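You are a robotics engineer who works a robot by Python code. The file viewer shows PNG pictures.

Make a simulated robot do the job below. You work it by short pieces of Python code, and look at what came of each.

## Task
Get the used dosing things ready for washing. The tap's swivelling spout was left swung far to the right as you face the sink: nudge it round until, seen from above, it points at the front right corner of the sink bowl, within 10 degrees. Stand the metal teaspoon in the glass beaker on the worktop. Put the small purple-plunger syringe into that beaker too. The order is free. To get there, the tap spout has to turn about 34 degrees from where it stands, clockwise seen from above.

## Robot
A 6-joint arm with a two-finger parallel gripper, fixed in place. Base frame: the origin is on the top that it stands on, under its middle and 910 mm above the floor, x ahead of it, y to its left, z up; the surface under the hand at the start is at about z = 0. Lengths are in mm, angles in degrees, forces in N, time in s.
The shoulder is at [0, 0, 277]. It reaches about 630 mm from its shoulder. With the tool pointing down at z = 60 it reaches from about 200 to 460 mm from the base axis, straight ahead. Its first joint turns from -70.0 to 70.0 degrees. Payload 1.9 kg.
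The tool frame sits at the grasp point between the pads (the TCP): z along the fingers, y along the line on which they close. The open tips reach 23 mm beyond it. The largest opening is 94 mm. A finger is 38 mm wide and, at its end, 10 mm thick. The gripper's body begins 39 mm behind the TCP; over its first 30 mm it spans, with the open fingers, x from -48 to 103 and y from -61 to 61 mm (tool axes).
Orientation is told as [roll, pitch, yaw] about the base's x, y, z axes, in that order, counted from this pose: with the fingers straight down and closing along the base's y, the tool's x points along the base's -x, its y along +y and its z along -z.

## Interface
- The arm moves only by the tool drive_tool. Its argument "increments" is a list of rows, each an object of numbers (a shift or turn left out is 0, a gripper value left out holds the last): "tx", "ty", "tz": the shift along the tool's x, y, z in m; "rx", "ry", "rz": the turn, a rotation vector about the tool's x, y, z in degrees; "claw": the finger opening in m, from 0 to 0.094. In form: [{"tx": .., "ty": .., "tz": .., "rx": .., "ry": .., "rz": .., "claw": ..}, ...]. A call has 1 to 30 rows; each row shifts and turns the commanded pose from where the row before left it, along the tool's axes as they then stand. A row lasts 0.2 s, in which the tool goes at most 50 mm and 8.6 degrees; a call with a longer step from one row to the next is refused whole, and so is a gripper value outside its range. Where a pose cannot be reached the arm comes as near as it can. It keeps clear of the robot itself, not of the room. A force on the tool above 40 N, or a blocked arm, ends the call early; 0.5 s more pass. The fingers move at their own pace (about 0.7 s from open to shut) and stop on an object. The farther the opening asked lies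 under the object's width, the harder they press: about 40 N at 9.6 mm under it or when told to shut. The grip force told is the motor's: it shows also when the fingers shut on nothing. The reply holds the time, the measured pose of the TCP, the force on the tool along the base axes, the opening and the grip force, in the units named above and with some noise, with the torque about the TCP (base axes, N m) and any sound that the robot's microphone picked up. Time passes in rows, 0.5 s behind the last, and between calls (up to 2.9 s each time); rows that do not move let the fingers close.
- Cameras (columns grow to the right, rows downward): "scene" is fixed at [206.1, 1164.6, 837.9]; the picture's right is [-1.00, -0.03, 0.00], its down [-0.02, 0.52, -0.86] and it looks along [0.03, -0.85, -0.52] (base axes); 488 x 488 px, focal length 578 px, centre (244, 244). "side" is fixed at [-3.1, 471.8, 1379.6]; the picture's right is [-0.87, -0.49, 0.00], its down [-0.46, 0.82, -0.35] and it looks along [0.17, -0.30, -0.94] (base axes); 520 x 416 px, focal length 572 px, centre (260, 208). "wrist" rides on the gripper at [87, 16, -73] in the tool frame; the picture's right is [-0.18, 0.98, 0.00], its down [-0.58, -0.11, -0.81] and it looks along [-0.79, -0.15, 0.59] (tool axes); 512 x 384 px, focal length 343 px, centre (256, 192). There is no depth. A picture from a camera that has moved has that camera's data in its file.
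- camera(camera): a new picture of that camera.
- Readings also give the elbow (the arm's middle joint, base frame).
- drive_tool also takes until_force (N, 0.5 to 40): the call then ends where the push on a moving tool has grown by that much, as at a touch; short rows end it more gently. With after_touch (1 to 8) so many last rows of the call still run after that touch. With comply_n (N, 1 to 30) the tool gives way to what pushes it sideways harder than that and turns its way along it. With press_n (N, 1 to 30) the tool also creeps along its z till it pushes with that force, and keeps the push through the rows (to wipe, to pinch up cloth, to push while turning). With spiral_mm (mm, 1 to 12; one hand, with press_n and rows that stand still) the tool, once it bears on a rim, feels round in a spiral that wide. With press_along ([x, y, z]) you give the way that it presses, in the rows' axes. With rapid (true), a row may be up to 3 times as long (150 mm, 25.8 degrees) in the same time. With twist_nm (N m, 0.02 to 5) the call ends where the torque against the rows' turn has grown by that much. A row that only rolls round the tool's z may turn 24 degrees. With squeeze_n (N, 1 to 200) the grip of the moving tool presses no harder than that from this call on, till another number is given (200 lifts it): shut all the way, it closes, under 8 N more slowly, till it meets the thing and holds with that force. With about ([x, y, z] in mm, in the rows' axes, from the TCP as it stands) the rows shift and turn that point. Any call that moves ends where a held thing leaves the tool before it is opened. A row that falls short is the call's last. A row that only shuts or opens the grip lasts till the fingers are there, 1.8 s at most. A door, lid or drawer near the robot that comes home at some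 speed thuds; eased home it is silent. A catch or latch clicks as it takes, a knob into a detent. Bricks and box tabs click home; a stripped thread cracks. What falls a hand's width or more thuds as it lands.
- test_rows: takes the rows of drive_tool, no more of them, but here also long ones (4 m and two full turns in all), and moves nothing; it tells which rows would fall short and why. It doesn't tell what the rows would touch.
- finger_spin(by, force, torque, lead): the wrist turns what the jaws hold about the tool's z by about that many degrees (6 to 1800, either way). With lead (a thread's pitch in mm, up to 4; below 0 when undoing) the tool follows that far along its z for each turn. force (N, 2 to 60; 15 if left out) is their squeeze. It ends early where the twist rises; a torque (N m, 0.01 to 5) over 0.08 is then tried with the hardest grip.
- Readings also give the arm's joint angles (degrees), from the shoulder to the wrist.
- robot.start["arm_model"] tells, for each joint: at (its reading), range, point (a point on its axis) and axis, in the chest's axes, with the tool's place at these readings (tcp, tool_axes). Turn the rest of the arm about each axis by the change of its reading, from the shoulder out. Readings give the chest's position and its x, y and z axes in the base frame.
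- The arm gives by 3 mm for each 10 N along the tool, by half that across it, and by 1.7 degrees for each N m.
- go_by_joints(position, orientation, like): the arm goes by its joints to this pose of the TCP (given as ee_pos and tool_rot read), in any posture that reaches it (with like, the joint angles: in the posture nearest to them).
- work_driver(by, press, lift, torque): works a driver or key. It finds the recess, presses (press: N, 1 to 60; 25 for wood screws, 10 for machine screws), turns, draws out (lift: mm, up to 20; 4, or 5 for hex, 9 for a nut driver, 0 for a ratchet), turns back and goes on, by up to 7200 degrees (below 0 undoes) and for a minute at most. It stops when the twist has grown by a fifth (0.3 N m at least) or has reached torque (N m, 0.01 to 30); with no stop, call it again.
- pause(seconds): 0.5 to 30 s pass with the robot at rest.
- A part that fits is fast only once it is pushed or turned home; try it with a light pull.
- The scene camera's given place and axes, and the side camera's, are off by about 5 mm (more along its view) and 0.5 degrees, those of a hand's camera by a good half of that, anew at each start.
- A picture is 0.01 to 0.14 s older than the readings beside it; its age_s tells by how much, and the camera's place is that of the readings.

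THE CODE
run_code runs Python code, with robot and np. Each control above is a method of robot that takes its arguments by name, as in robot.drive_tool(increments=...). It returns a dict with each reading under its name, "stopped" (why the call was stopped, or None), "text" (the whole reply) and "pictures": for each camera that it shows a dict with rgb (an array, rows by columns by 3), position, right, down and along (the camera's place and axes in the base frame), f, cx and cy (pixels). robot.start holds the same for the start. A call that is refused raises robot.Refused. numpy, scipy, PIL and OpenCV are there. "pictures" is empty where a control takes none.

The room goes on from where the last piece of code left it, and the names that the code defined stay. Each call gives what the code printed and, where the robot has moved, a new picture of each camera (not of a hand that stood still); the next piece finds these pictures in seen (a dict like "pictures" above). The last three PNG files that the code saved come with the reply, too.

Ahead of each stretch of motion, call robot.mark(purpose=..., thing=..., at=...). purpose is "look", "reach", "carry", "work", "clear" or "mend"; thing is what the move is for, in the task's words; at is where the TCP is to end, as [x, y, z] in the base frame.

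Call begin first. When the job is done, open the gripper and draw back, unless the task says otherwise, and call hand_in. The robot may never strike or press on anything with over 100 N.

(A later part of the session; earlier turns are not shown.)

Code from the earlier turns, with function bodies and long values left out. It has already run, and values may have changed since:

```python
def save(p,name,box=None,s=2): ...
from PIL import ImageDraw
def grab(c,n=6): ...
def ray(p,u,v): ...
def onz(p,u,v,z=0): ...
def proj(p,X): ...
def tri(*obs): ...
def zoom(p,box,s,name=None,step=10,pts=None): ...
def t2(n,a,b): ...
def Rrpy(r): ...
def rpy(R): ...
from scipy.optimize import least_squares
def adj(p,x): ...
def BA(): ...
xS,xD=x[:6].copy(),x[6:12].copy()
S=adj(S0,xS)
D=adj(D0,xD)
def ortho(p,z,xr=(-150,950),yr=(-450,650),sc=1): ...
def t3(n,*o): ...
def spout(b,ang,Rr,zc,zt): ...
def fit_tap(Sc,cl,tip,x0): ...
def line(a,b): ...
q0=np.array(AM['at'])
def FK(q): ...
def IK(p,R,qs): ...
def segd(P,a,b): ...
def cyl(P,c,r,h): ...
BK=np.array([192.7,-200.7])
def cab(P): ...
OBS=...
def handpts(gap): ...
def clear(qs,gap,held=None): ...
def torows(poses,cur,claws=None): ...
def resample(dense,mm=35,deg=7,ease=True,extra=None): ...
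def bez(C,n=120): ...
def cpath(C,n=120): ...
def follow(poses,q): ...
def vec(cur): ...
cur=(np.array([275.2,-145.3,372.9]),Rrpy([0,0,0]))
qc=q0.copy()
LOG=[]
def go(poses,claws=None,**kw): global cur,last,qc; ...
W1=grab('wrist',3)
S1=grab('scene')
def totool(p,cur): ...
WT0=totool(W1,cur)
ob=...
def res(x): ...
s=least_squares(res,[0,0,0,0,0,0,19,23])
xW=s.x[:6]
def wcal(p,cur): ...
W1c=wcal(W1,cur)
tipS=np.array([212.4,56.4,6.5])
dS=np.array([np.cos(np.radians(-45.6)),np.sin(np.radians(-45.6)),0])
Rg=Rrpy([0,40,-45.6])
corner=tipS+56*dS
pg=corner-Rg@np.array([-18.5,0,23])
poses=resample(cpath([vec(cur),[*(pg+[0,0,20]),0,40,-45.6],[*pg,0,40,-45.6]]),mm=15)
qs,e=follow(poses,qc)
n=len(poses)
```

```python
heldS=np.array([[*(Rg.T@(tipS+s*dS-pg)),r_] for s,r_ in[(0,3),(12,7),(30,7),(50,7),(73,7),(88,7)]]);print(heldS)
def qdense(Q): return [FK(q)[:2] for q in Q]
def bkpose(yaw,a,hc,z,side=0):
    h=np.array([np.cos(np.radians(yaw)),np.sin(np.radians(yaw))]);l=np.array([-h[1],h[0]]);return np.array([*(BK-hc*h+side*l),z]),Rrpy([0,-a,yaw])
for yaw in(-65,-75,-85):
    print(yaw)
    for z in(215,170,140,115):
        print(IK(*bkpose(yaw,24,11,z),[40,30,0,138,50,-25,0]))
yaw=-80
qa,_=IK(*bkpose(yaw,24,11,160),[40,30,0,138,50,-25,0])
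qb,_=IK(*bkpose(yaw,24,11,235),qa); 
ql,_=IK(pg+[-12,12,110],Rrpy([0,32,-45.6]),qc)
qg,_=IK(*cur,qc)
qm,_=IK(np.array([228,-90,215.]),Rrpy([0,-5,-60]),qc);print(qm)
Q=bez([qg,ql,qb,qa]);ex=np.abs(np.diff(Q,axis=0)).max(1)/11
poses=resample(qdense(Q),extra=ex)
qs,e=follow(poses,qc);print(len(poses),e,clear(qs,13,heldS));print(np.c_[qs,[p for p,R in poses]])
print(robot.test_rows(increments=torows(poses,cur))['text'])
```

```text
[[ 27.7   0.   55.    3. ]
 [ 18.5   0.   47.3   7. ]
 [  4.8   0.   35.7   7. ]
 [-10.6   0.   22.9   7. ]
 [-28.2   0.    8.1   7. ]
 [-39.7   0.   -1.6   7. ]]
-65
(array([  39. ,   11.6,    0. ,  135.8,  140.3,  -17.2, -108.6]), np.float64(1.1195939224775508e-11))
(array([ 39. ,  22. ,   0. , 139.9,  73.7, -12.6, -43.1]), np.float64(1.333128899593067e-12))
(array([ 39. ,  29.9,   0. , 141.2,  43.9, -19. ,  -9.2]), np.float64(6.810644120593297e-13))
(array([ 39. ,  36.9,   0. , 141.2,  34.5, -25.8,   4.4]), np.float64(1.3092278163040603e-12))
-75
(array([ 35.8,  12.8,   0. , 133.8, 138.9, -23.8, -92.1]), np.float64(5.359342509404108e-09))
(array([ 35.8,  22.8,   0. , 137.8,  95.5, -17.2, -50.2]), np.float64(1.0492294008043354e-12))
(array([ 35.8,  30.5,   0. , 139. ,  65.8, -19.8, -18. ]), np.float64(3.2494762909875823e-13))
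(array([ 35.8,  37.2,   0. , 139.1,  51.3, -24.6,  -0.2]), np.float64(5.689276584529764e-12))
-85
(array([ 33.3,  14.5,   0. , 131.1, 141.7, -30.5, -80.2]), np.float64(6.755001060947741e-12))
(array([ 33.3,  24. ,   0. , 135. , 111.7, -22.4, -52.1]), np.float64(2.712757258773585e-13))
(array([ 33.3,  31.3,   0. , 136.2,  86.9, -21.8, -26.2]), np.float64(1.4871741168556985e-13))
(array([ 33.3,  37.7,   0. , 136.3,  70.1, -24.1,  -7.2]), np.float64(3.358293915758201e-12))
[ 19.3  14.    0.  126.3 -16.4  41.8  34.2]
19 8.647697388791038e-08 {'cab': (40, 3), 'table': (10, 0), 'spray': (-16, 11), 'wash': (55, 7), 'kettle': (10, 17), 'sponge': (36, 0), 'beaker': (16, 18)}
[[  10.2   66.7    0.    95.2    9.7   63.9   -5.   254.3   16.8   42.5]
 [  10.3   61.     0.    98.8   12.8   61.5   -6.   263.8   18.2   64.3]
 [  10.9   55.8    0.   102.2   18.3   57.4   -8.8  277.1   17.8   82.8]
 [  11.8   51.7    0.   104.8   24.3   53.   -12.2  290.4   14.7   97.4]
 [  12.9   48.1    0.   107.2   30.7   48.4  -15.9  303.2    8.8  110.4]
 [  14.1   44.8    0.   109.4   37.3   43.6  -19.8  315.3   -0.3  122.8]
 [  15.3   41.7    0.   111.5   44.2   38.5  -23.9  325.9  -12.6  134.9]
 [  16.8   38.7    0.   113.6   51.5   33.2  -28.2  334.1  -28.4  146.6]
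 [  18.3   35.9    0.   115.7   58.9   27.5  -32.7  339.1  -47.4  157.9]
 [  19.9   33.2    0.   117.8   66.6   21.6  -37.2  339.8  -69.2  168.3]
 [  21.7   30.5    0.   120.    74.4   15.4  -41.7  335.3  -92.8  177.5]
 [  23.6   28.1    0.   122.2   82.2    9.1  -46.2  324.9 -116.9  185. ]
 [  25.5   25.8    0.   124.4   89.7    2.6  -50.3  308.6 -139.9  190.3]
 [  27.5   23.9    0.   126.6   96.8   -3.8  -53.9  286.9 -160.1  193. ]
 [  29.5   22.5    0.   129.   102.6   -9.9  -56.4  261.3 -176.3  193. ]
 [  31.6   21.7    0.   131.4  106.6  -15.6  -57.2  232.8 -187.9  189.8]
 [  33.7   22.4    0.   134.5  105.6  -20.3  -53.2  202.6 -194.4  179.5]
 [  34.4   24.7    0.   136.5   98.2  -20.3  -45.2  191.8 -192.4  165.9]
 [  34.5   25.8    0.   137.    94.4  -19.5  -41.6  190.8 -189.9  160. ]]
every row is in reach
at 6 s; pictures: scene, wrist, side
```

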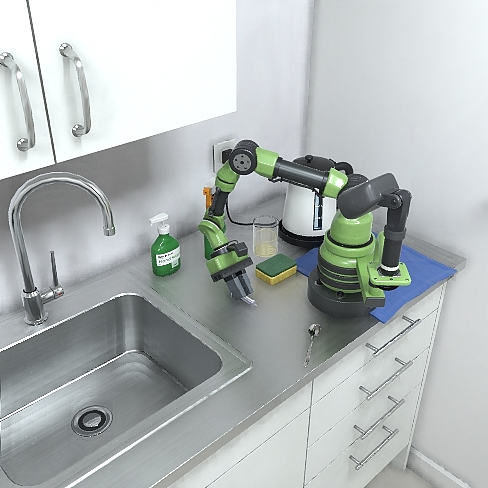

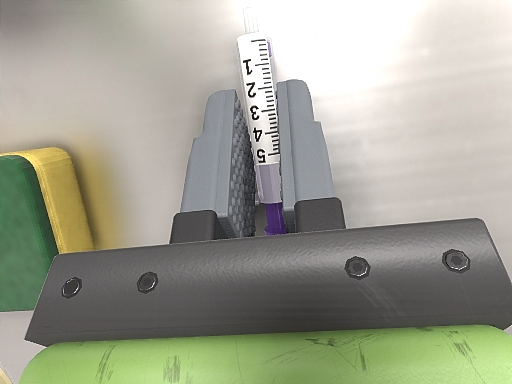

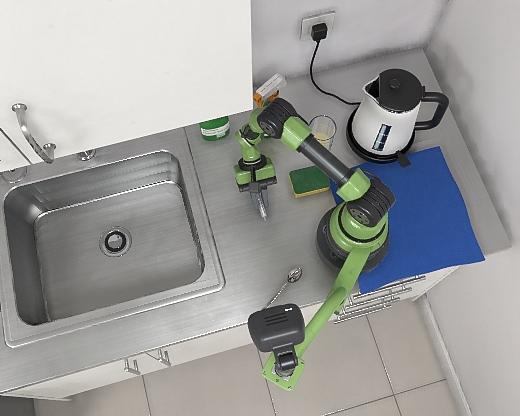

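```python
t3('kettle spout',(S,288,170.5),(D,362,86))
OBS['kettle']=lambda P:np.minimum.reduce([cyl(P,[78,-310],88,60),cyl(P,[78,-310],76,140),cyl(P,[78,-310],68,235),segd(P,[110,-278,180],[132,-256,208])-14])
for yaw in(-85,-95):
    for z in(215,160,135,115): print(yaw,z,IK(*bkpose(yaw,24,11,z),[33,30,0,138,-90,25,120]))
yaw=-90
pa,Ra=bkpose(yaw,24,11,162)
dn=cpath([vec(cur),[245,20,130,0,30,-48],[215,-60,215,0,-8,-80],[pa[0],pa[1]+5,225,0,-22,yaw],[*pa,0,-24,yaw]])
def plan(dn,q,mm=35,jd=11):
    Q,e=follow(dn,q);ex=np.abs(np.diff(Q,axis=0)).max(1)/jd
    poses=resample(dn,mm=mm,extra=ex);qs,e=follow(poses,q);return poses,qs,e
poses,qs,e=plan(dn,qc);print(len(poses),e,clear(qs,13,heldS));print(np.c_[qs,[p for p,R in poses]])
print(robot.test_rows(increments=torows(poses+[bkpose(yaw,24,11,z) for z in(150,138,126,115)],cur))['text'])
```

```text
kettle spout [ 139.9 -283.   210. ] [4.5, 4.5]
-85 215 (array([ 33.3,  14.5,   0. , 131.2, -53.8,  30.5,  84.3]), np.float64(1.9037695796996472e-13))
-85 160 (array([ 33.3,  26.4,   0. , 135.5, -87.6,  21.7, 125.4]), np.float64(2.0979037107456896e-12))
-85 135 (array([  33.3,   32.6,    0. ,  136.3, -108. ,   22.1,  146.7]), np.float64(4.714613352104035e-09))
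-85 115 (array([  33.3,   37.7,    0. ,  136.3, -122. ,   24. ,  160.5]), np.float64(6.056499578444818e-10))
-95 215 (array([ 31.5,  16.4,   0. , 127.9, -52.9,  37.2,  90.5]), np.float64(3.1782593535510054e-12))
-95 160 (array([ 31.5,  27.7,   0. , 132.1, -75.1,  26.7, 121.3]), np.float64(2.8466380106673285e-08))
-95 135 (array([ 31.5,  33.6,   0. , 132.9, -90.3,  24.9, 138.7]), np.float64(6.954467788763505e-11))
-95 115 (array([  31.5,   38.5,    0. ,  132.8, -102.8,   24.9,  152.1]), np.float64(1.1037941103527258e-11))
16 2.928520147527071e-08 {'cab': (38, 2), 'table': (11, 0), 'spray': (24, 1), 'wash': (65, 0), 'kettle': (25, 15), 'sponge': (33, 0), 'beaker': (16, 15)}
[[  10.4   66.1    0.    96.7   10.1   62.5   -4.5  251.    16.    43. ]
 [  10.5   58.4    0.   103.9   11.6   58.    -1.5  248.    12.8   68.7]
 [  11.4   49.2    0.   112.1   12.7   51.9    3.6  243.4    4.    97.1]
 [  12.6   41.5    0.   118.1   12.3   46.8    9.4  238.7   -7.4  119.3]
 [  13.9   34.8    0.   122.8   10.1   42.5   16.4  233.9  -20.8  138. ]
 [  15.3   28.9    0.   126.3    6.    39.1   24.5  228.9  -36.   154.1]
 [  16.9   23.9    0.   128.9    0.    36.5   33.8  223.8  -53.   168.1]
 [  18.6   19.9    0.   130.7   -7.7   34.6   44.   218.5  -72.   180.1]
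 [  20.7   17.     0.   131.8  -16.9   33.3   54.7  213.   -93.1  189.7]
 [  23.2   15.5    0.   132.4  -27.    32.2   65.6  207.4 -116.3  196.3]
 [  26.    15.6    0.   132.6  -37.6   31.    76.6  202.1 -140.   198.5]
 [  28.7   17.4    0.   132.7  -48.2   29.3   87.5  197.7 -161.3  195.2]
 [  30.7   20.1    0.   132.8  -58.6   27.4   98.5  194.7 -176.9  186.9]
 [  31.9   23.2    0.   133.2  -68.7   25.7  109.4  193.2 -186.   175.7]
 [  32.3   25.5    0.   133.6  -76.1   24.7  117.6  192.7 -189.1  166.4]
 [  32.3   26.6    0.   133.8  -79.6   24.3  121.5  192.7 -189.7  162. ]]
every row is in reach
at 6 s; pictures: scene, wrist, side
```

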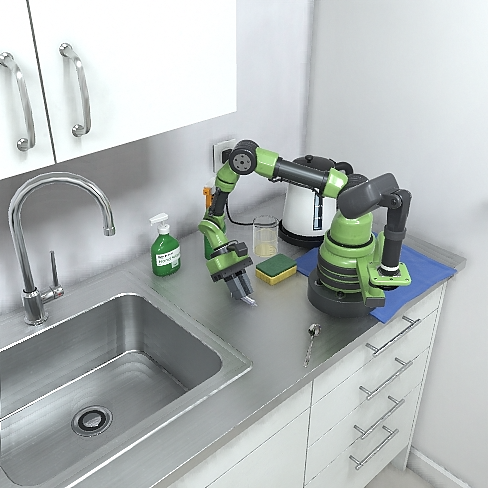

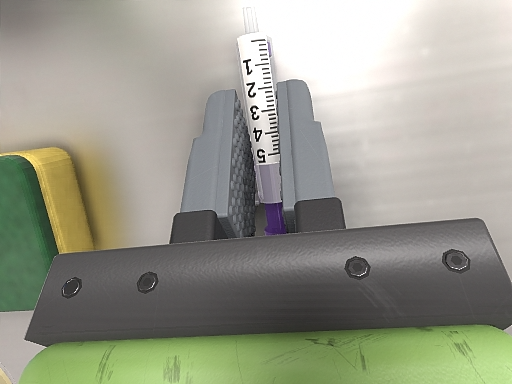

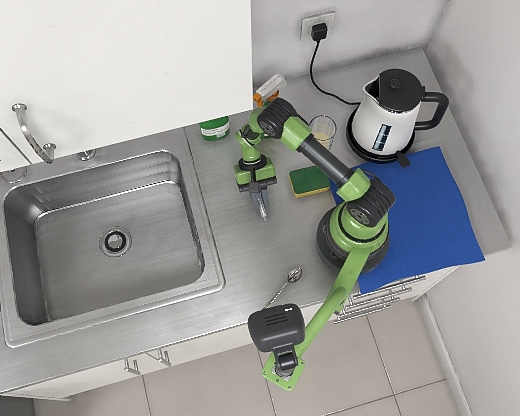

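```python
pa,Ra=bkpose(yaw,24,11,153)
dn=cpath([vec(cur),[245,20,130,0,30,-48],[215,-60,215,0,-8,-80],[pa[0],pa[1]+3,230,0,-22,yaw],[*pa,0,-24,yaw]])
poses,qs,e=plan(dn,qc);c=clear(qs,13,heldS);print(c);assert c['beaker'][0]>10
robot.mark(purpose='carry',thing='small purple-plunger syringe',at=bkpose(yaw,24,11,115)[0].tolist())
r=go(poses)
W2=wcal(grab('wrist',3),cur);S2=adj(grab('scene'),xS);D2=adj(grab('side'),xD)
rim=[[BK[0]+34*np.cos(a),BK[1]+34*np.sin(a),95] for a in np.linspace(0,2*np.pi,24)]
hp=[cur[0]+cur[1]@h[:3] for h in heldS]
zoom(W2,(0,0,512,384),2.2,'a.png',step=50,pts=rim+hp);zoom(S2,(225,150,315,270),8,'b.png',pts=rim+hp)
```

```text
{'cab': (38, 2), 'table': (10, 0), 'spray': (24, 1), 'wash': (65, 0), 'kettle': (24, 16), 'sponge': (33, 0), 'beaker': (15, 14)}
time: 9.3
ee_pos: [192.9, -188.2, 153.4]
tool_rot: [0.3, -23.8, -90.1]
wrist_force: [0.9, -0.4, -0.4]
torque: [0.02, 0.0, 0.03]
finger_gap: 12.7
grip_force: 19.8
joint angles: [32.4, 28.5, 0.0, 134.2, -85.5, 23.2, 128.3]
elbow: [120.2, -77.1, 491.4]
joints allow a turn about the tool's z of: [40.0, -300.0]

stopped: None
aim [ 192.7 -189.7  153. ] [  0. -24. -90.] fk [ 193.3 -189.3  153.4]
at 9 s; pictures: scene, wrist, side, a.png, b.png
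```

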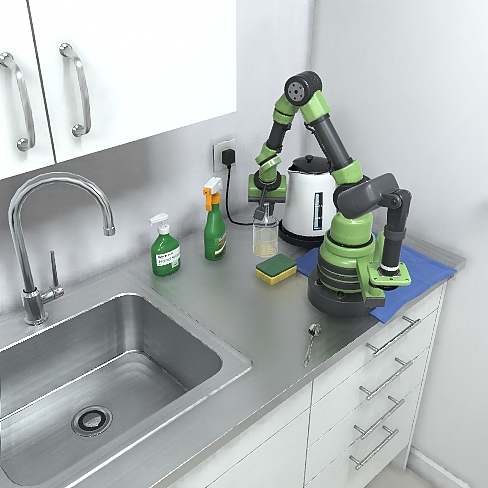

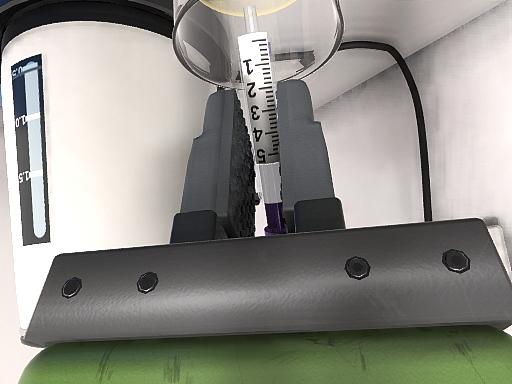

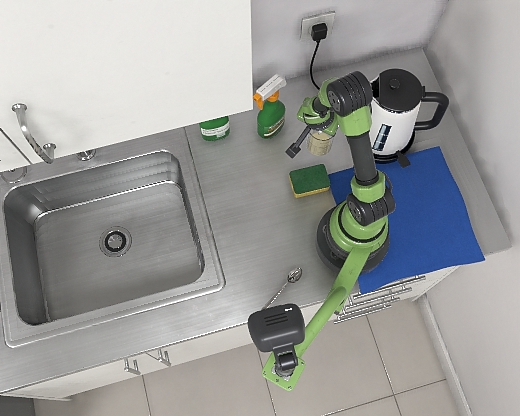

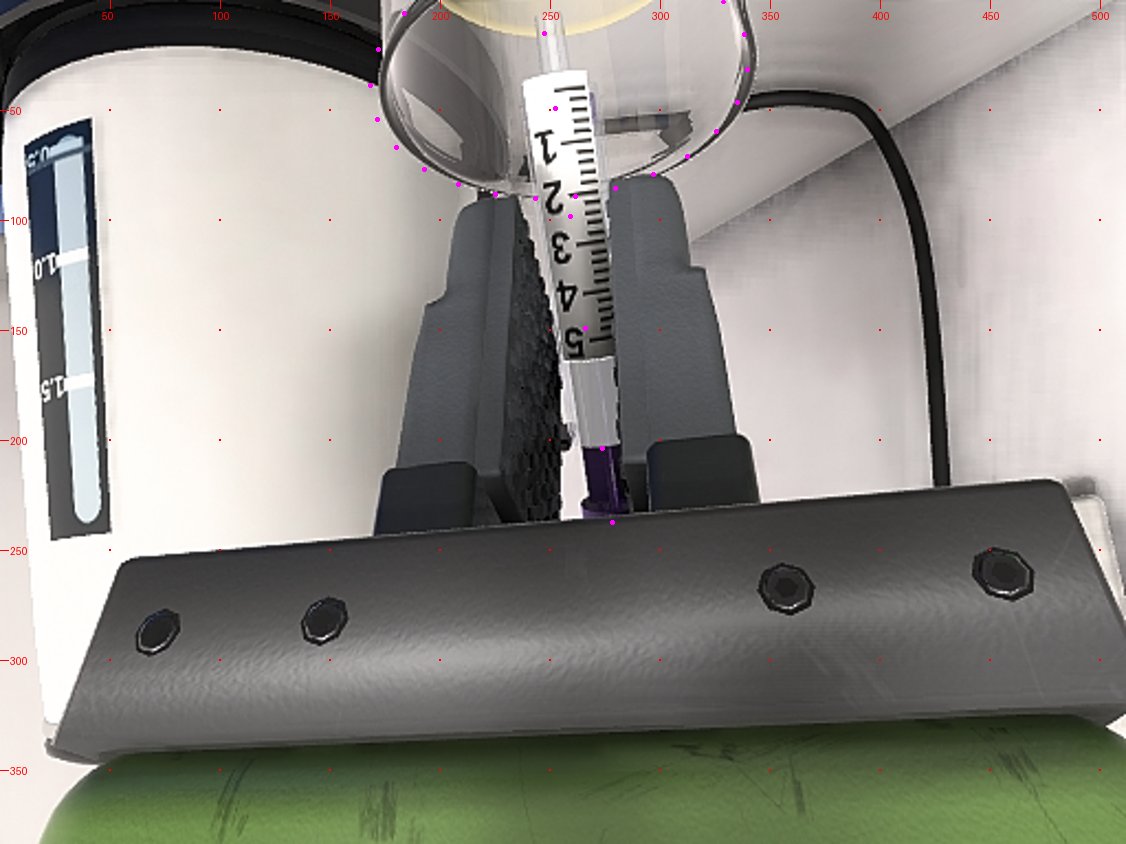

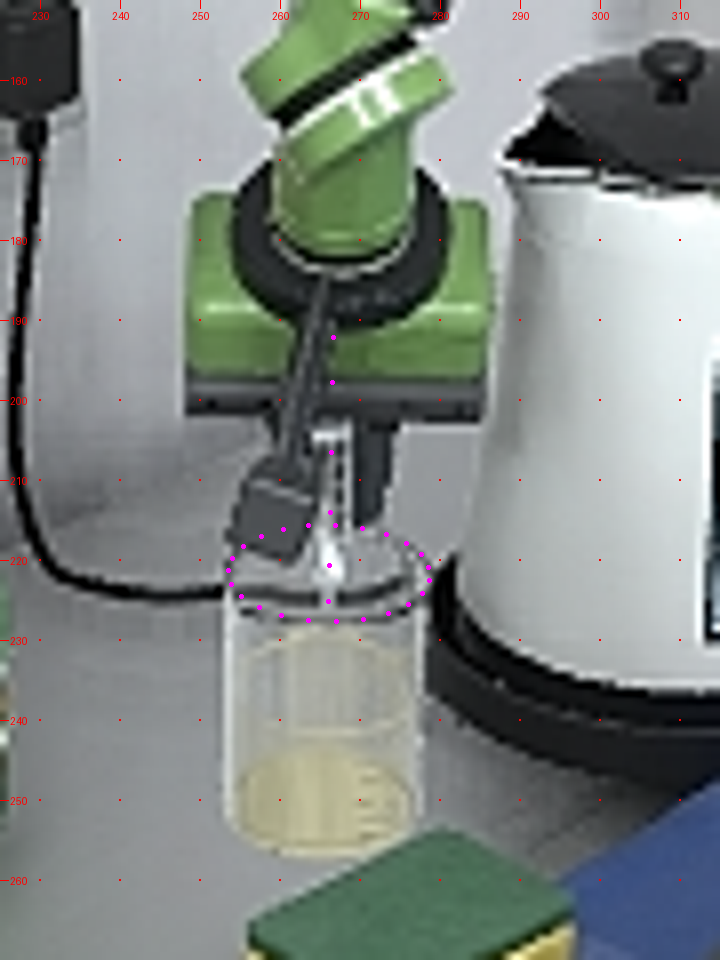

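```python
BK=np.array([193.8,-200.7])
poses=[bkpose(yaw,24,11,z) for z in(146,134,123,117,115)]
print(clear(follow(poses,qc)[0],20,heldS))
robot.mark(purpose='carry',thing='small purple-plunger syringe',at=poses[-1][0].tolist())
r=go(poses+[poses[-1]],[0]*5+[20])
S3=adj(grab('scene'),xS);D3=adj(grab('side'),xD)
zoom(S3,(235,180,305,270),9,'a.png');zoom(D3,(285,95,355,175),9,'b.png')
```

```text
{'table': (50, 4), 'spray': (38, 4), 'kettle': (25, 0), 'sponge': (49, 4), 'beaker': (2, 4)}
time: 10.8
ee_pos: [194.0, -190.5, 115.8]
tool_rot: [0.2, -23.8, -90.0]
wrist_force: [0.4, -0.2, 0.4]
torque: [0.0, -0.01, -0.03]
finger_gap: 19.6
grip_force: 0.0
joint angles: [32.3, 38.0, 0.0, 134.3, -111.8, 23.9, 156.0]
elbow: [149.8, -97.2, 465.9]
joints allow a turn about the tool's z of: [10.0, -330.0]

stopped: None
aim [ 193.8 -189.7  115. ] [ -0. -24. -90.] fk [ 194.4 -189.9  115.5]
at 11 s; pictures: scene, wrist, side, a.png, b.png
```

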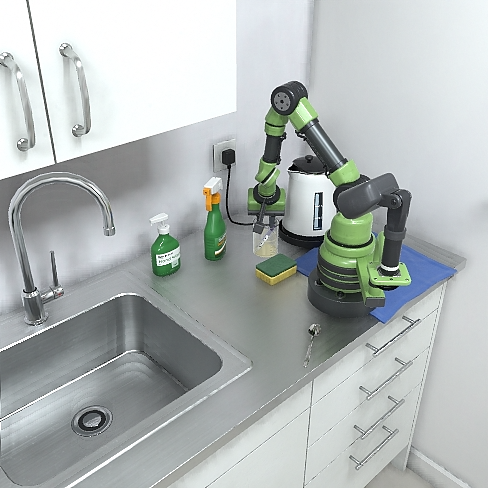

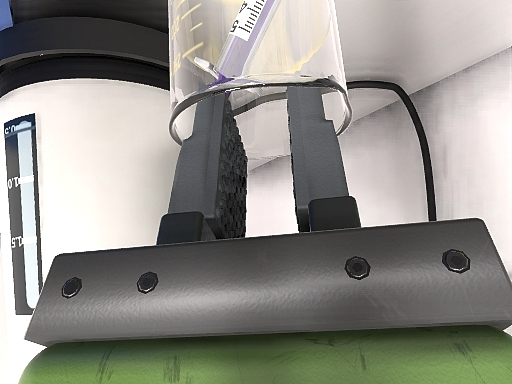

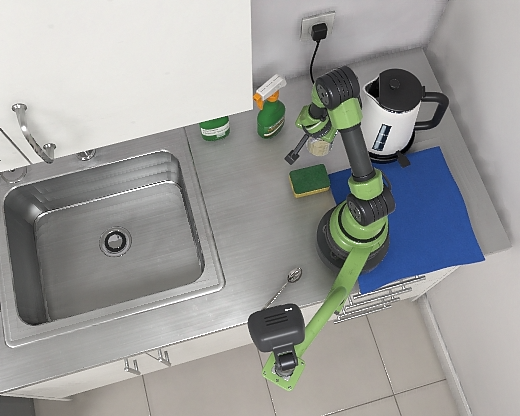

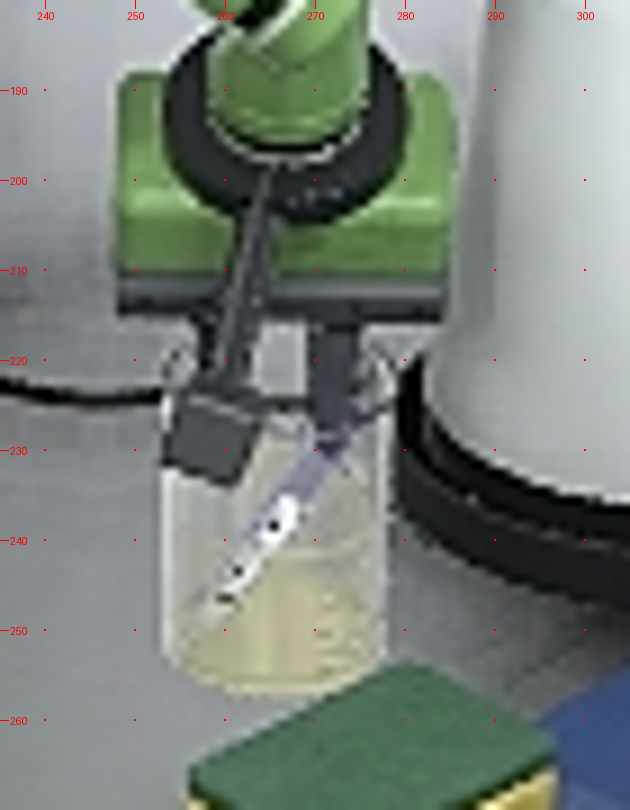

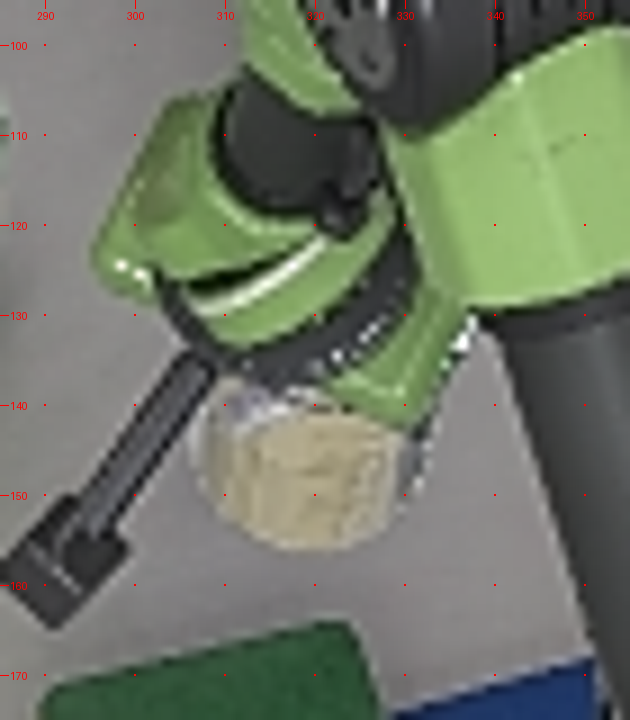

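```python
TB=np.array([724.5,117.7])
def tapobs(ang,Rr=95,zc=250,zt=203):
    c=spout(TB,ang,Rr,zc,zt)[::6]
    return lambda P:np.linalg.norm(P[:,None]-c[None],axis=2).min(1)-11
def pushpose(ang,yaw,a=52,hs=14,off=24,z=248,L=190):
    t=TB+L*np.array([np.cos(np.radians(ang)),np.sin(np.radians(ang))]);h=np.array([np.cos(np.radians(yaw)),np.sin(np.radians(yaw))]);l=np.array([-h[1],h[0]])
    return np.array([*(t-hs*h-off*l),z]),Rrpy([0,-a,yaw])
for a in (48,52,58):
  for ang,yw in((203,-8),(197,-8),(180,-10),(163,-12)):
    q,e=IK(*pushpose(ang,yw,a),[0,50,0,70,-40,25,40]);OBS['tap']=tapobs(min(ang,197));p,R,_=FK(q);H=handpts(0);H=H[H[:,2]<-38][12:]
    print(a,ang,p,q,round(e,1),(OBS['tap'](p+H[:,:3]@R.T)-H[:,3]).min().round(),clear([q],0))
OBS['tap']=tapobs(198)
pp,Rp=pushpose(203,-8,50)
dn=cpath([vec(cur),[193.8,-189.7,200,0,-24,-90],[195,-150,200,0,-20,-85],[240,10,190,0,-10,-45],[400,15,215,0,-32,-15],[*pp,0,-50,-8]])
poses,qs,e=plan(dn,qc,mm=40);print(len(poses),e,clear(qs,20));print(np.c_[qs,[p for p,R in poses]])
print(robot.test_rows(increments=torows(poses,cur))['text'])
```

```text
48 203 [532.4  21.6 248. ] [ -5.4  51.3   0.   62.5 -34.6  24.6  29.6] 0.0 12.0 {'cab': (3, 0), 'tap': (12, 0)}
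48 197 [525.6  40.3 248. ] [ -8.1  50.1   0.   65.1 -40.7  24.8  37.2] 0.0 15.0 {'cab': (2, 0), 'tap': (-1, 0)}
48 180 [516.5  96.5 248. ] [-16.7  51.4   0.   62.4 -52.6  33.2  50.4] 0.0 16.0 {'cab': (19, 0), 'tap': (-1, 0)}
48 163 [524.1 152.7 248. ] [-23.9  61.3   0.   41.3 -52.9  49.9  44.2] 0.0 17.0 {'cab': (55, 0), 'tap': (-1, 0)}
52 203 [532.4  21.6 248. ] [ -5.7  50.2   0.   67.5 -49.2  17.7  47.7] 0.0 15.0 {'cab': (2, 0), 'tap': (15, 0)}
52 197 [525.6  40.3 248. ] [ -8.4  49.1   0.   69.9 -57.1  18.9  56.7] 0.0 18.0 {'cab': (1, 0), 'tap': (0, 0)}
52 180 [516.5  96.5 248. ] [-17.1  50.5   0.   67.1 -65.6  28.9  65.9] 0.0 19.0 {'cab': (21, 0), 'tap': (0, 0)}
52 163 [524.1 152.7 248. ] [-24.5  59.3   0.   48.  -61.1  44.1  55.8] 0.0 20.0 {'cab': (55, 0), 'tap': (0, 0)}
58 203 [532.4  21.6 248. ] [ -6.   49.4   0.   73.7 -94.9  13.7  95.5] 0.0 20.0 {'cab': (2, 0), 'tap': (17, 0)}
58 197 [525.6  40.3 248. ] [ -8.8  48.4   0.   75.8 -98.3  16.5  99.2] 0.0 24.0 {'cab': (2, 0), 'tap': (1, 0)}
58 180 [516.5  96.5 248. ] [-17.8  49.8   0.   72.8 -90.9  27.1  92.2] 0.0 25.0 {'cab': (23, 0), 'tap': (0, 0)}
58 163 [524.1 152.7 248. ] [-25.3  57.8   0.   55.5 -77.   39.4  74.5] 0.0 26.0 {'cab': (58, 0), 'tap': (0, 0)}
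20 2.6520222088176712e-08 {'cab': (-11, 16), 'spray': (41, 7), 'wash': (61, 15), 'kettle': (27, 2), 'beaker': (5, 0), 'tap': (5, 19)}
[[  32.1   36.7    0.   134.4 -107.9   23.8  152.1  193.8 -189.6  120.6]
 [  32.    33.8    0.   134.5 -100.3   23.3  144.3  193.9 -188.9  131.9]
 [  31.6   30.3    0.   134.6  -90.4   23.1  133.8  194.2 -186.3  145.8]
 [  30.7   26.7    0.   134.8  -80.7   23.4  123.4  195.1 -180.9  158.9]
 [  28.8   23.1    0.   135.2  -71.3   24.1  112.9  197.8 -170.2  171.5]
 [  24.5   19.4    0.   135.9  -62.2   25.1  102.5  204.9 -149.5  183.2]
 [  18.6   17.2    0.   135.9  -56.1   26.1   95.   216.9 -124.4  190.4]
 [  12.9   16.6    0.   134.8  -52.6   27.    90.   231.2 -101.5  194.5]
 [   7.6   17.1    0.   132.7  -50.6   27.9   85.9  247.7  -80.5  197.5]
 [   3.1   18.3    0.   129.6  -49.6   28.6   82.2  266.3  -61.4  200.2]
 [  -0.7   20.     0.   125.7  -49.3   29.2   78.5  287.   -44.1  202.9]
 [  -3.6   22.2    0.   121.2  -49.6   29.4   74.7  310.   -28.8  206. ]
 [  -5.6   24.8    0.   116.   -50.2   29.2   70.7  335.3  -15.4  209.6]
 [  -6.9   27.8    0.   110.1  -50.8   28.4   66.6  363.2   -4.1  213.8]
 [  -7.5   31.1    0.   103.6  -51.2   26.9   62.4  393.7    5.1  218.9]
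 [  -7.4   35.1    0.    96.   -50.9   24.9   57.6  427.2   12.1  225. ]
 [  -6.8   39.7    0.    86.9  -49.2   22.6   52.   463.6   17.   232.3]
 [  -6.1   45.     0.    76.6  -45.6   21.    45.2  499.6   19.9  240.2]
 [  -5.7   48.9    0.    68.8  -42.2   20.7   39.9  522.8   21.2  245.6]
 [  -5.5   50.7    0.    65.1  -40.5   20.9   37.4  532.4   21.6  248. ]]
every row is in reach
at 11 s; pictures: scene, wrist, side
```

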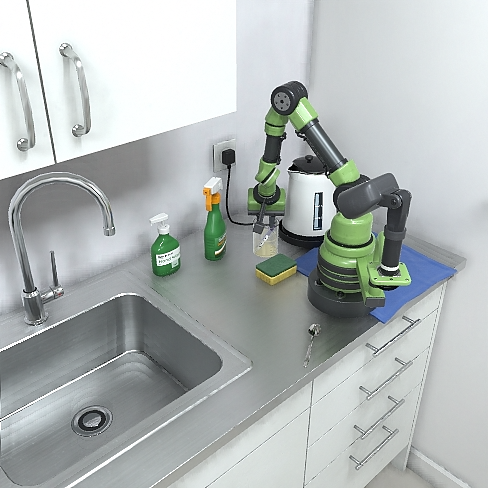

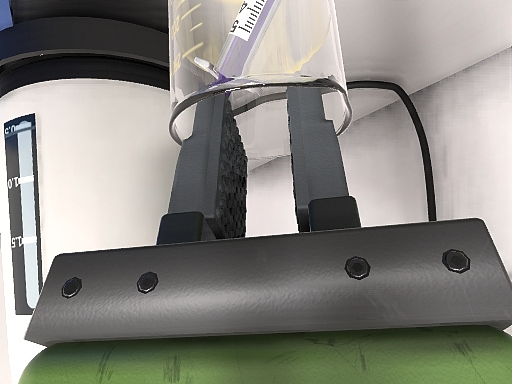

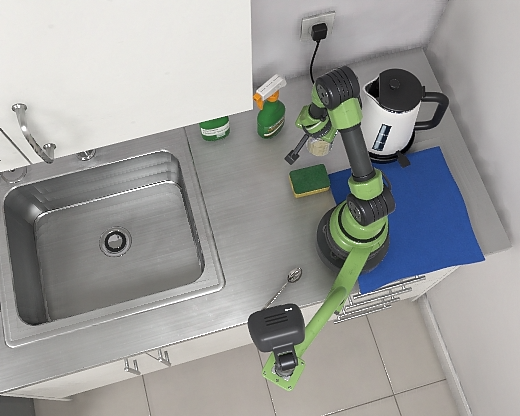

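```python
def armpts(q):
    p,R,J=FK(q);j=np.array([np.sin(np.radians(q[0])),np.cos(np.radians(q[0])),0]);f=(J[5]-J[4])/np.linalg.norm(J[5]-J[4])
    L=[[*x,32] for x in np.linspace(J[1],J[3],7)]+[[*(J[3]+s*j),39] for s in(-16,0,16)]
    L+=[[*(J[4]+s*f),31] for s in(-30,-15,0,15)]+[[*(J[4]+s*f),26] for s in(35,55,75,95)]+[[*(J[5]-20*f),34],[*J[5],42]]
    return p,R,np.array(L)
def clear(qs,gap,held=None):
    H=handpts(gap)
    if held is not None: H=np.vstack([H,held])
    out={}
    for k,q in enumerate(qs):
        p,R,A=armpts(q);P=np.vstack([p+H[:,:3]@R.T,A[:,:3]]);rr=np.r_[H[:,3],A[:,3]]
        for n,f in OBS.items():
            d=f(P)-rr
            if n=='base': d=d[:len(H)]
            m=d.min()
            if n not in out or m<out[n][0]: out[n]=(round(float(m)),k)
    return {n:v for n,v in out.items() if v[0]<70}
def drawarm(p,q,box,s,name):
    im=zoom(p,box,s,step=50);d=ImageDraw.Draw(im)
    for a in armpts(q)[2]:
        u,v=proj(p,a[:3]);r_=a[3]*p['f']/((a[:3]-p['position'])@p['along'])*s;x,y=(u-box[0])*s,(v-box[1])*s;d.ellipse([x-r_,y-r_,x+r_,y+r_],outline=(255,0,255))
    im.save(name)
drawarm(S,q0,(200,30,380,200),5,'a.png');drawarm(S3,qc,(220,60,380,240),5,'b.png')
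for a,yw,z in((55,-15,228),(62,-15,228),(62,-20,228),(70,-20,228),(70,-25,228)):
  for ang in(203,197,180,163):
    q,e=IK(*pushpose(ang,yw,a,z=z),[0,50,0,70,-90,25,90]);print(a,yw,ang,FK(q)[0],q,round(e,1),clear([q],0).get('cab'))
```

```text
55 -15 203 [529.9  23.9 228. ] [ -8.5  52.6   0.   70.6 -84.   22.5  85.9] 0.0 (22, 0)
55 -15 197 [523.1  42.6 228. ] [-11.3  51.8   0.   72.4 -86.8  25.   89.2] 0.0 (22, 0)
55 -15 180 [514.8  98.1 228. ] [-19.2  53.4   0.   69.  -83.6  33.   86.2] 0.0 (38, 0)
55 -15 163 [523.1 153.7 228. ] [-25.8  61.5   0.   51.1 -72.8  43.7  70.5] 0.0 None
62 -15 203 [529.9  23.9 228. ] [  -9.1   52.6    0.    76.2 -117.9   26.3  118. ] 0.0 (26, 0)
62 -15 197 [523.1  42.6 228. ] [ -12.    52.     0.    77.8 -116.9   29.1  117.4] 0.0 (26, 0)
62 -15 180 [514.8  98.1 228. ] [ -20.1   53.5    0.    74.3 -107.1   35.8  108.4] 0.0 (40, 0)
62 -15 163 [523.1 153.7 228. ] [-26.7  60.8   0.   57.7 -91.6  42.5  90. ] 0.0 None
62 -20 203 [528.2  25.7 228. ] [ -11.    53.6    0.    74.  -109.3   32.   110.1] 0.0 (29, 0)
62 -20 197 [521.4  44.4 228. ] [ -13.9   53.1    0.    75.3 -108.8   34.8  110. ] 0.0 (29, 0)
62 -20 180 [513.1  99.9 228. ] [ -21.9   55.1    0.    70.7 -101.2   41.9  102.4] 0.0 (48, 0)
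62 -20 163 [521.4 155.5 228. ] [-28.3  63.4   0.   51.9 -88.4  50.   84.8] 0.0 None
70 -20 203 [528.2  25.7 228. ] [ -11.8   54.9    0.    78.3 -131.5   40.9  127.7] 0.0 (32, 0)
70 -20 197 [521.4  44.4 228. ] [ -14.7   54.4    0.    79.4 -129.5   43.5  126.1] 0.0 (33, 0)
70 -20 180 [513.1  99.9 228. ] [ -22.8   56.4    0.    74.7 -119.8   48.7  117.1] 0.0 (53, 0)
70 -20 163 [521.4 155.5 228. ] [ -29.2   64.1    0.    56.9 -105.7   52.9  100.2] 0.0 None
70 -25 203 [526.8  27.6 228. ] [ -13.7   56.2    0.    75.  -122.9   45.4  119.9] 0.0 (37, 0)
70 -25 197 [520.   46.3 228. ] [ -16.6   55.9    0.    75.9 -121.4   48.   118.7] 0.0 (39, 0)
70 -25 180 [511.7 101.9 228. ] [ -24.5   58.4    0.    70.  -113.1   54.   110.2] 0.0 (62, 0)
70 -25 163 [520.  157.4 228. ] [ -30.6   67.4    0.    49.3 -101.    59.8   92.6] 0.0 None
at 11 s; pictures: a.png, b.png
```

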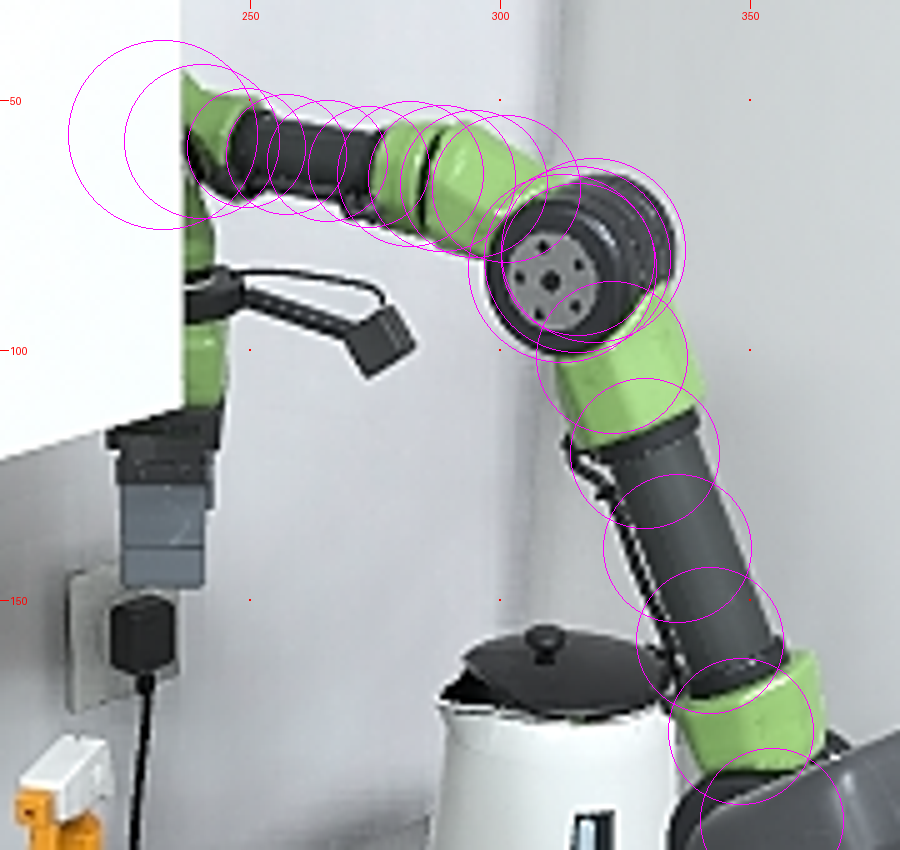

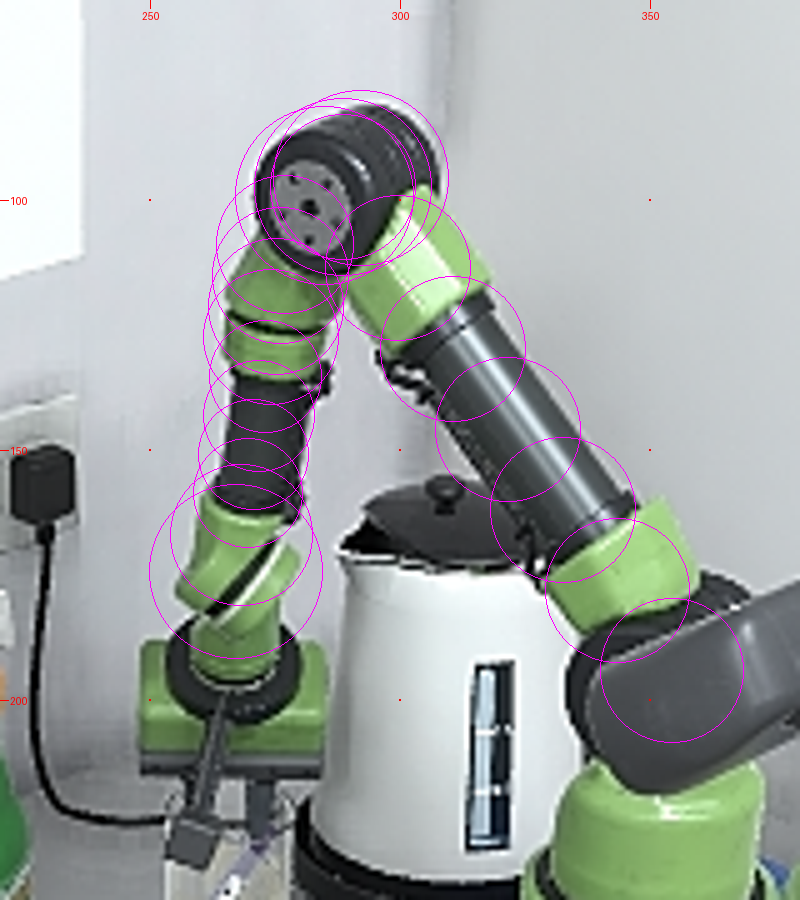

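```python
OBS['tap']=tapobs(198)
pp=np.array([520,22,222.])
for C in ([[240,20,150,0,-25,-55],[410,25,150,0,-50,-25]],[[240,20,160,0,-30,-60],[410,25,170,0,-56,-28]],[[240,20,170,0,-35,-60],[410,25,180,0,-60,-28]]):
    dn=cpath([vec(cur),[193.8,-189.7,185,0,-24,-90],[195,-150,185,0,-24,-85],*C,[*pp,0,-60,-17]],70)
    poses,qs,e=plan(dn,qc,mm=40);print(len(poses),e,clear(qs,20))
print(np.c_[qs,[p for p,R in poses]])
print(robot.test_rows(increments=torows(poses,cur))['text'])
```

```text
17 7.466858073408391e-08 {'cab': (22, 14), 'spray': (39, 5), 'wash': (52, 12), 'kettle': (30, 1), 'beaker': (5, 0), 'tap': (8, 16)}
17 6.648404526169068e-08 {'cab': (22, 14), 'spray': (41, 0), 'wash': (53, 12), 'kettle': (30, 1), 'beaker': (5, 0), 'tap': (8, 16)}
17 1.243566956470336e-07 {'cab': (22, 14), 'spray': (41, 0), 'wash': (54, 12), 'kettle': (30, 1), 'beaker': (5, 0), 'tap': (8, 16)}
[[  32.1   36.7    0.   134.4 -107.9   23.8  152.1  193.8 -189.6  120.7]
 [  31.9   33.7    0.   134.6 -100.2   23.4  144.2  193.9 -188.3  132.6]
 [  30.3   29.2    0.   135.4  -90.    23.9  133.7  195.  -181.6  149.7]
 [  22.4   23.7    0.   138.2  -84.3   26.8  128.9  203.2 -153.1  168.5]
 [  12.    22.3    0.   139.6  -86.1   30.7  132.7  218.  -120.7  174.9]
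 [   2.7   23.1    0.   138.9  -88.4   34.6  135.6  235.6  -92.9  177.3]
 [  -4.8   25.     0.   136.6  -90.9   38.2  137.   255.2  -68.7  178.6]
 [ -10.3   27.4    0.   133.3  -93.9   41.4  137.1  276.7  -47.9  179.8]
 [ -14.2   30.1    0.   129.4  -97.6   44.1  136.5  300.   -29.9  181.2]
 [ -16.5   32.8    0.   125.  -102.1   46.   135.5  325.3  -14.6  183.2]
 [ -17.5   35.6    0.   120.2 -107.3   47.   134.3  352.6   -1.8  185.9]
 [ -17.3   38.5    0.   114.8 -112.9   46.8  133.1  382.5    8.4  189.6]
 [ -16.1   41.4    0.   108.2 -118.4   45.   131.8  415.5   16.   194.8]
 [ -14.    44.7    0.    99.9 -122.6   41.   129.8  452.3   20.7  202.2]
 [ -11.6   48.2    0.    89.9 -122.5   34.8  125.7  488.7   22.3  211.6]
 [ -10.1   50.7    0.    82.  -117.8   29.7  119.6  511.8   22.2  219. ]
 [  -9.5   51.7    0.    78.7 -114.4   27.7  115.9  520.    22.   222. ]]
every row is in reach
at 11 s; pictures: scene, wrist, side
```

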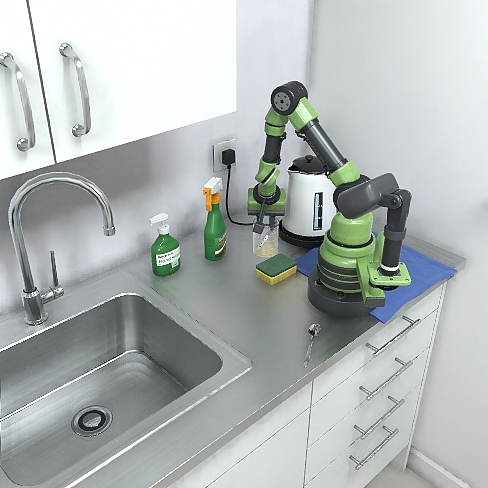

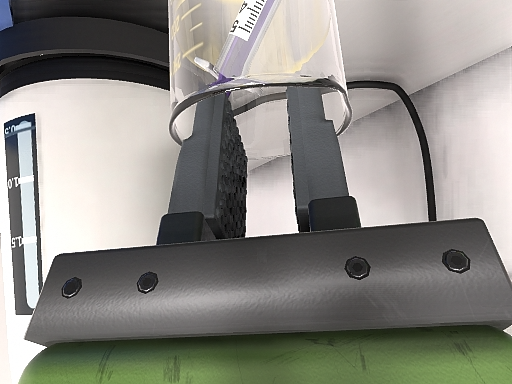

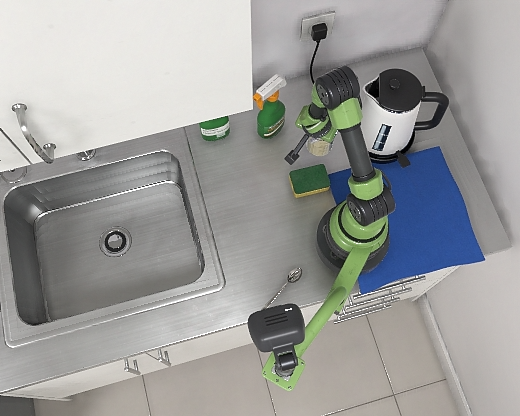

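```python
pp=np.array([515,22,221.])
dn=cpath([vec(cur),[193.8,-189.7,185,0,-24,-90],[195,-150,185,0,-24,-85],[240,10,160,0,-25,-55],[410,20,165,0,-50,-25],[*pp,0,-60,-17]],70)
poses,qs,e=plan(dn,qc,mm=38);c=clear(qs,20);print(c);assert c['cab'][0]>=18
robot.mark(purpose='reach',thing="tap's swivelling spout",at=pp.tolist())
r=go(poses,[20]*4+list(np.linspace(20,0,5))+[0]*(len(poses)-9))
W4=wcal(grab('wrist',3),cur);S4=adj(grab('scene'),xS);D4=adj(grab('side'),xD)
zoom(W4,(0,0,512,384),2.2,'a.png',step=50,pts=spout(TB,197,95,250,203)[::20]);zoom(D4,(295,105,350,165),12,'b.png')
```

```text
{'cab': (19, 14), 'spray': (38, 5), 'wash': (50, 12), 'kettle': (30, 1), 'beaker': (5, 0), 'tap': (10, 16)}
time: 14.9
ee_pos: [515.7, 23.5, 220.0]
tool_rot: [-0.4, -59.9, -16.6]
wrist_force: [-0.6, -1.0, 0.7]
torque: [-0.03, -0.01, 0.01]
finger_gap: 0.5
grip_force: 30.6
joint angles: [-9.8, 51.0, 0.0, 80.6, -116.6, 28.3, 118.0]
elbow: [213.6, 37.0, 419.0]
joints allow a turn about the tool's z of: [50.0, -290.0]

stopped: None
aim [515.  22. 221.] [  0. -60. -17.] fk [515.6  23.  220.7]
at 15 s; pictures: scene, wrist, side, a.png, b.png
```

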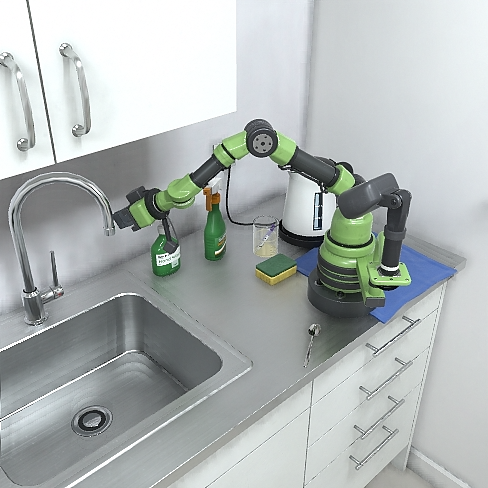

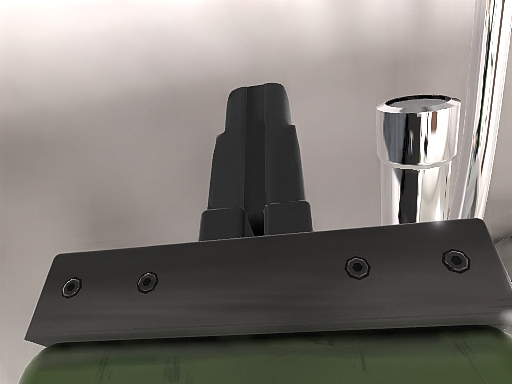

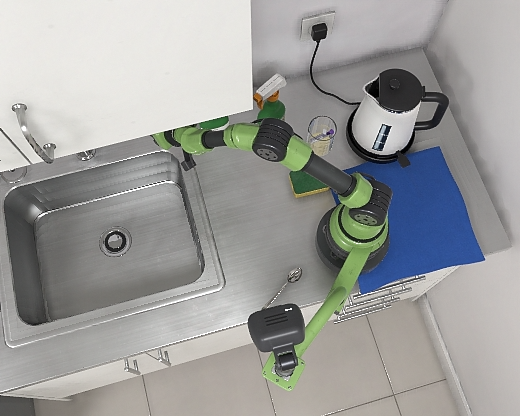

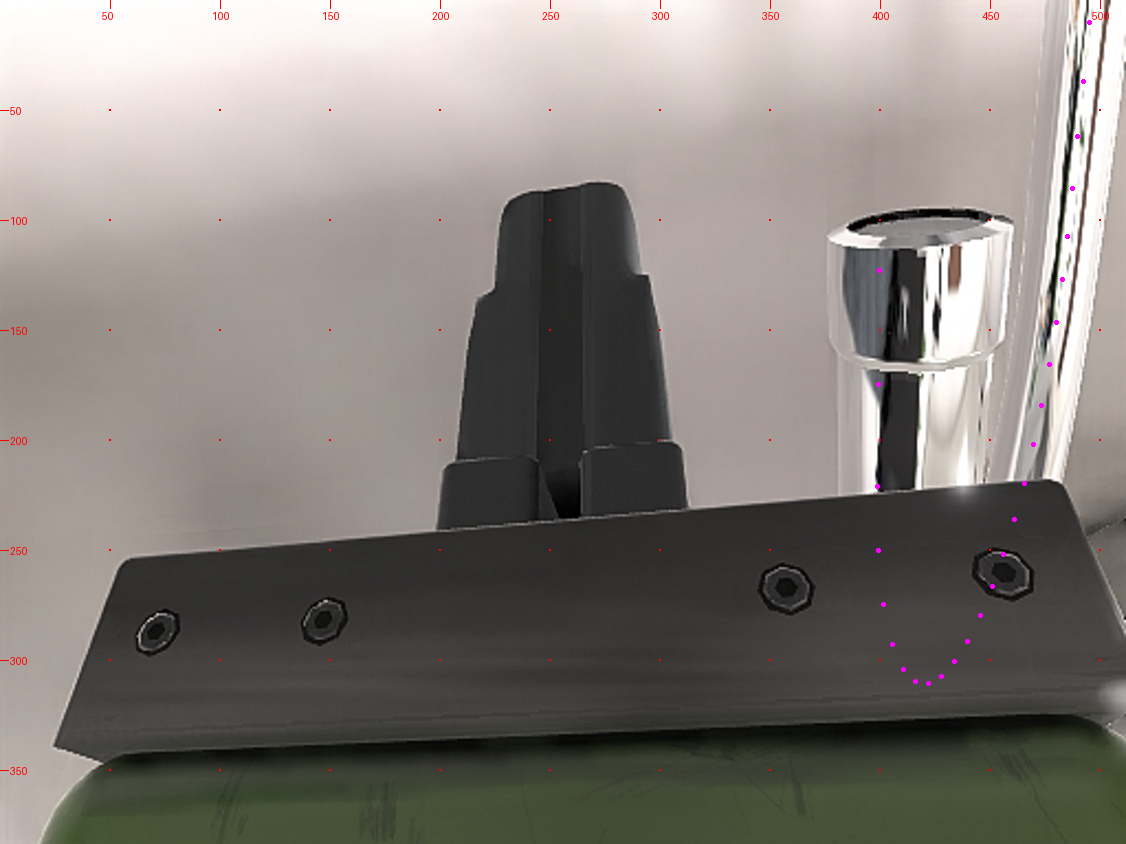

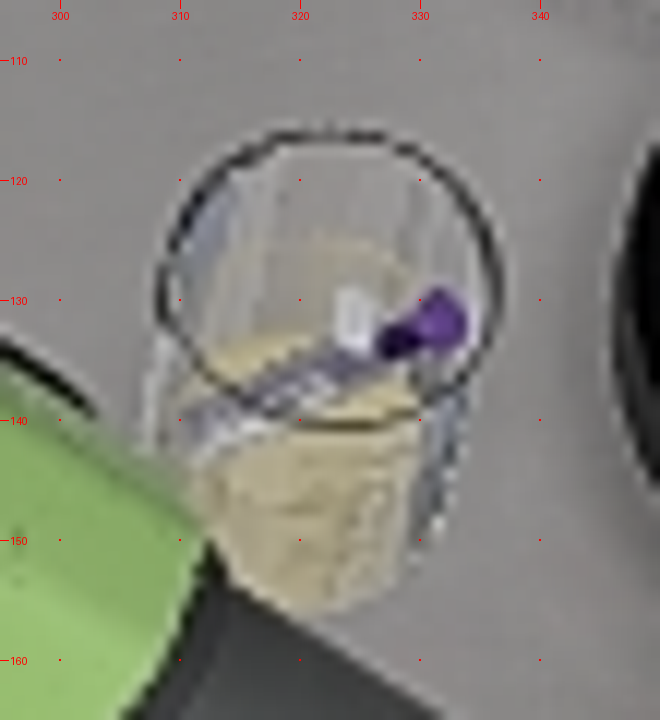

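```python
T0=t3('spout tip',(S,109.6,233.8),(W4,418.5,103))
v=T0[:2]-TB;L=np.linalg.norm(v);a0=np.degrees(np.arctan2(v[1],v[0]))%360;print(L,a0,a0-34)
print('aerator dia',84/W4['f']*((T0-W4['position'])@W4['along'])*np.cos(np.arctan(162/342)))
aend=162.5
angs=np.linspace(a0+1.5,aend,13)
poses=[pushpose(a,-17,60,hs=13,off=23,z=226,L=L) for a in angs]
poses=[((cur[0]*.55+poses[0][0]*.45)+[3,0,0],cur[1])]+poses
qs,e=follow(poses,qc);print(e,np.c_[qs,[p for p,R in poses]])
for a,q in list(zip(angs,qs[1:]))[::3]:
    OBS['tap']=tapobs(a,L/2,252,T0[2]);p,R,_=FK(q);H=handpts(0);H=H[H[:,2]<-38][12:];print(a,(OBS['tap'](p+H[:,:3]@R.T)-H[:,3]).min().round(),clear([q],0))
```

```text
spout tip [541.4  67.8 204.9] [0.1, 0.1]
189.7488611362784 195.23558535343432 161.23558535343432
aerator dia 24.640900205363117
1.5070679806976633e-07 [[ -11.    52.2    0.    77.  -110.6   28.6  112.2  521.9   32.3  223.2]
 [ -12.7   52.8    0.    74.8 -106.    29.8  107.6  523.6   44.9  226. ]
 [ -14.1   52.7    0.    75.  -105.3   31.1  107.1  521.1   54.   226. ]
 [ -15.5   52.8    0.    74.8 -104.4   32.3  106.3  519.1   63.2  226. ]
 [ -16.8   53.     0.    74.3 -103.1   33.5  105.2  517.5   72.5  226. ]
 [ -18.2   53.4    0.    73.4 -101.7   34.7  103.7  516.4   81.9  226. ]
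 [ -19.5   54.     0.    72.2 -100.    36.   102.   515.8   91.3  226. ]
 [ -20.8   54.7    0.    70.6  -98.2   37.2  100.   515.6  100.8  226. ]
 [ -22.    55.5    0.    68.7  -96.2   38.4   97.8  515.9  110.2  226. ]
 [ -23.2   56.6    0.    66.4  -94.1   39.7   95.2  516.7  119.6  226. ]
 [ -24.3   57.8    0.    63.6  -91.8   41.    92.4  517.9  129.   226. ]
 [ -25.3   59.2    0.    60.3  -89.5   42.4   89.3  519.6  138.3  226. ]
 [ -26.3   60.9    0.    56.5  -87.    44.    85.8  521.8  147.5  226. ]
 [ -27.2   62.9    0.    52.   -84.4   45.7   81.8  524.4  156.6  226. ]]
196.73558535343432 17.0 {'cab': (28, 0), 'tap': (-1, 0)}
188.17668901507574 17.0 {'cab': (33, 0), 'tap': (-1, 0)}
179.61779267671716 17.0 {'cab': (44, 0), 'tap': (-1, 0)}
171.05889633835858 18.0 {'cab': (60, 0), 'tap': (-1, 0)}
162.5 18.0 {'tap': (-1, 0)}
at 15 s; pictures: none, as the robot has not moved
```

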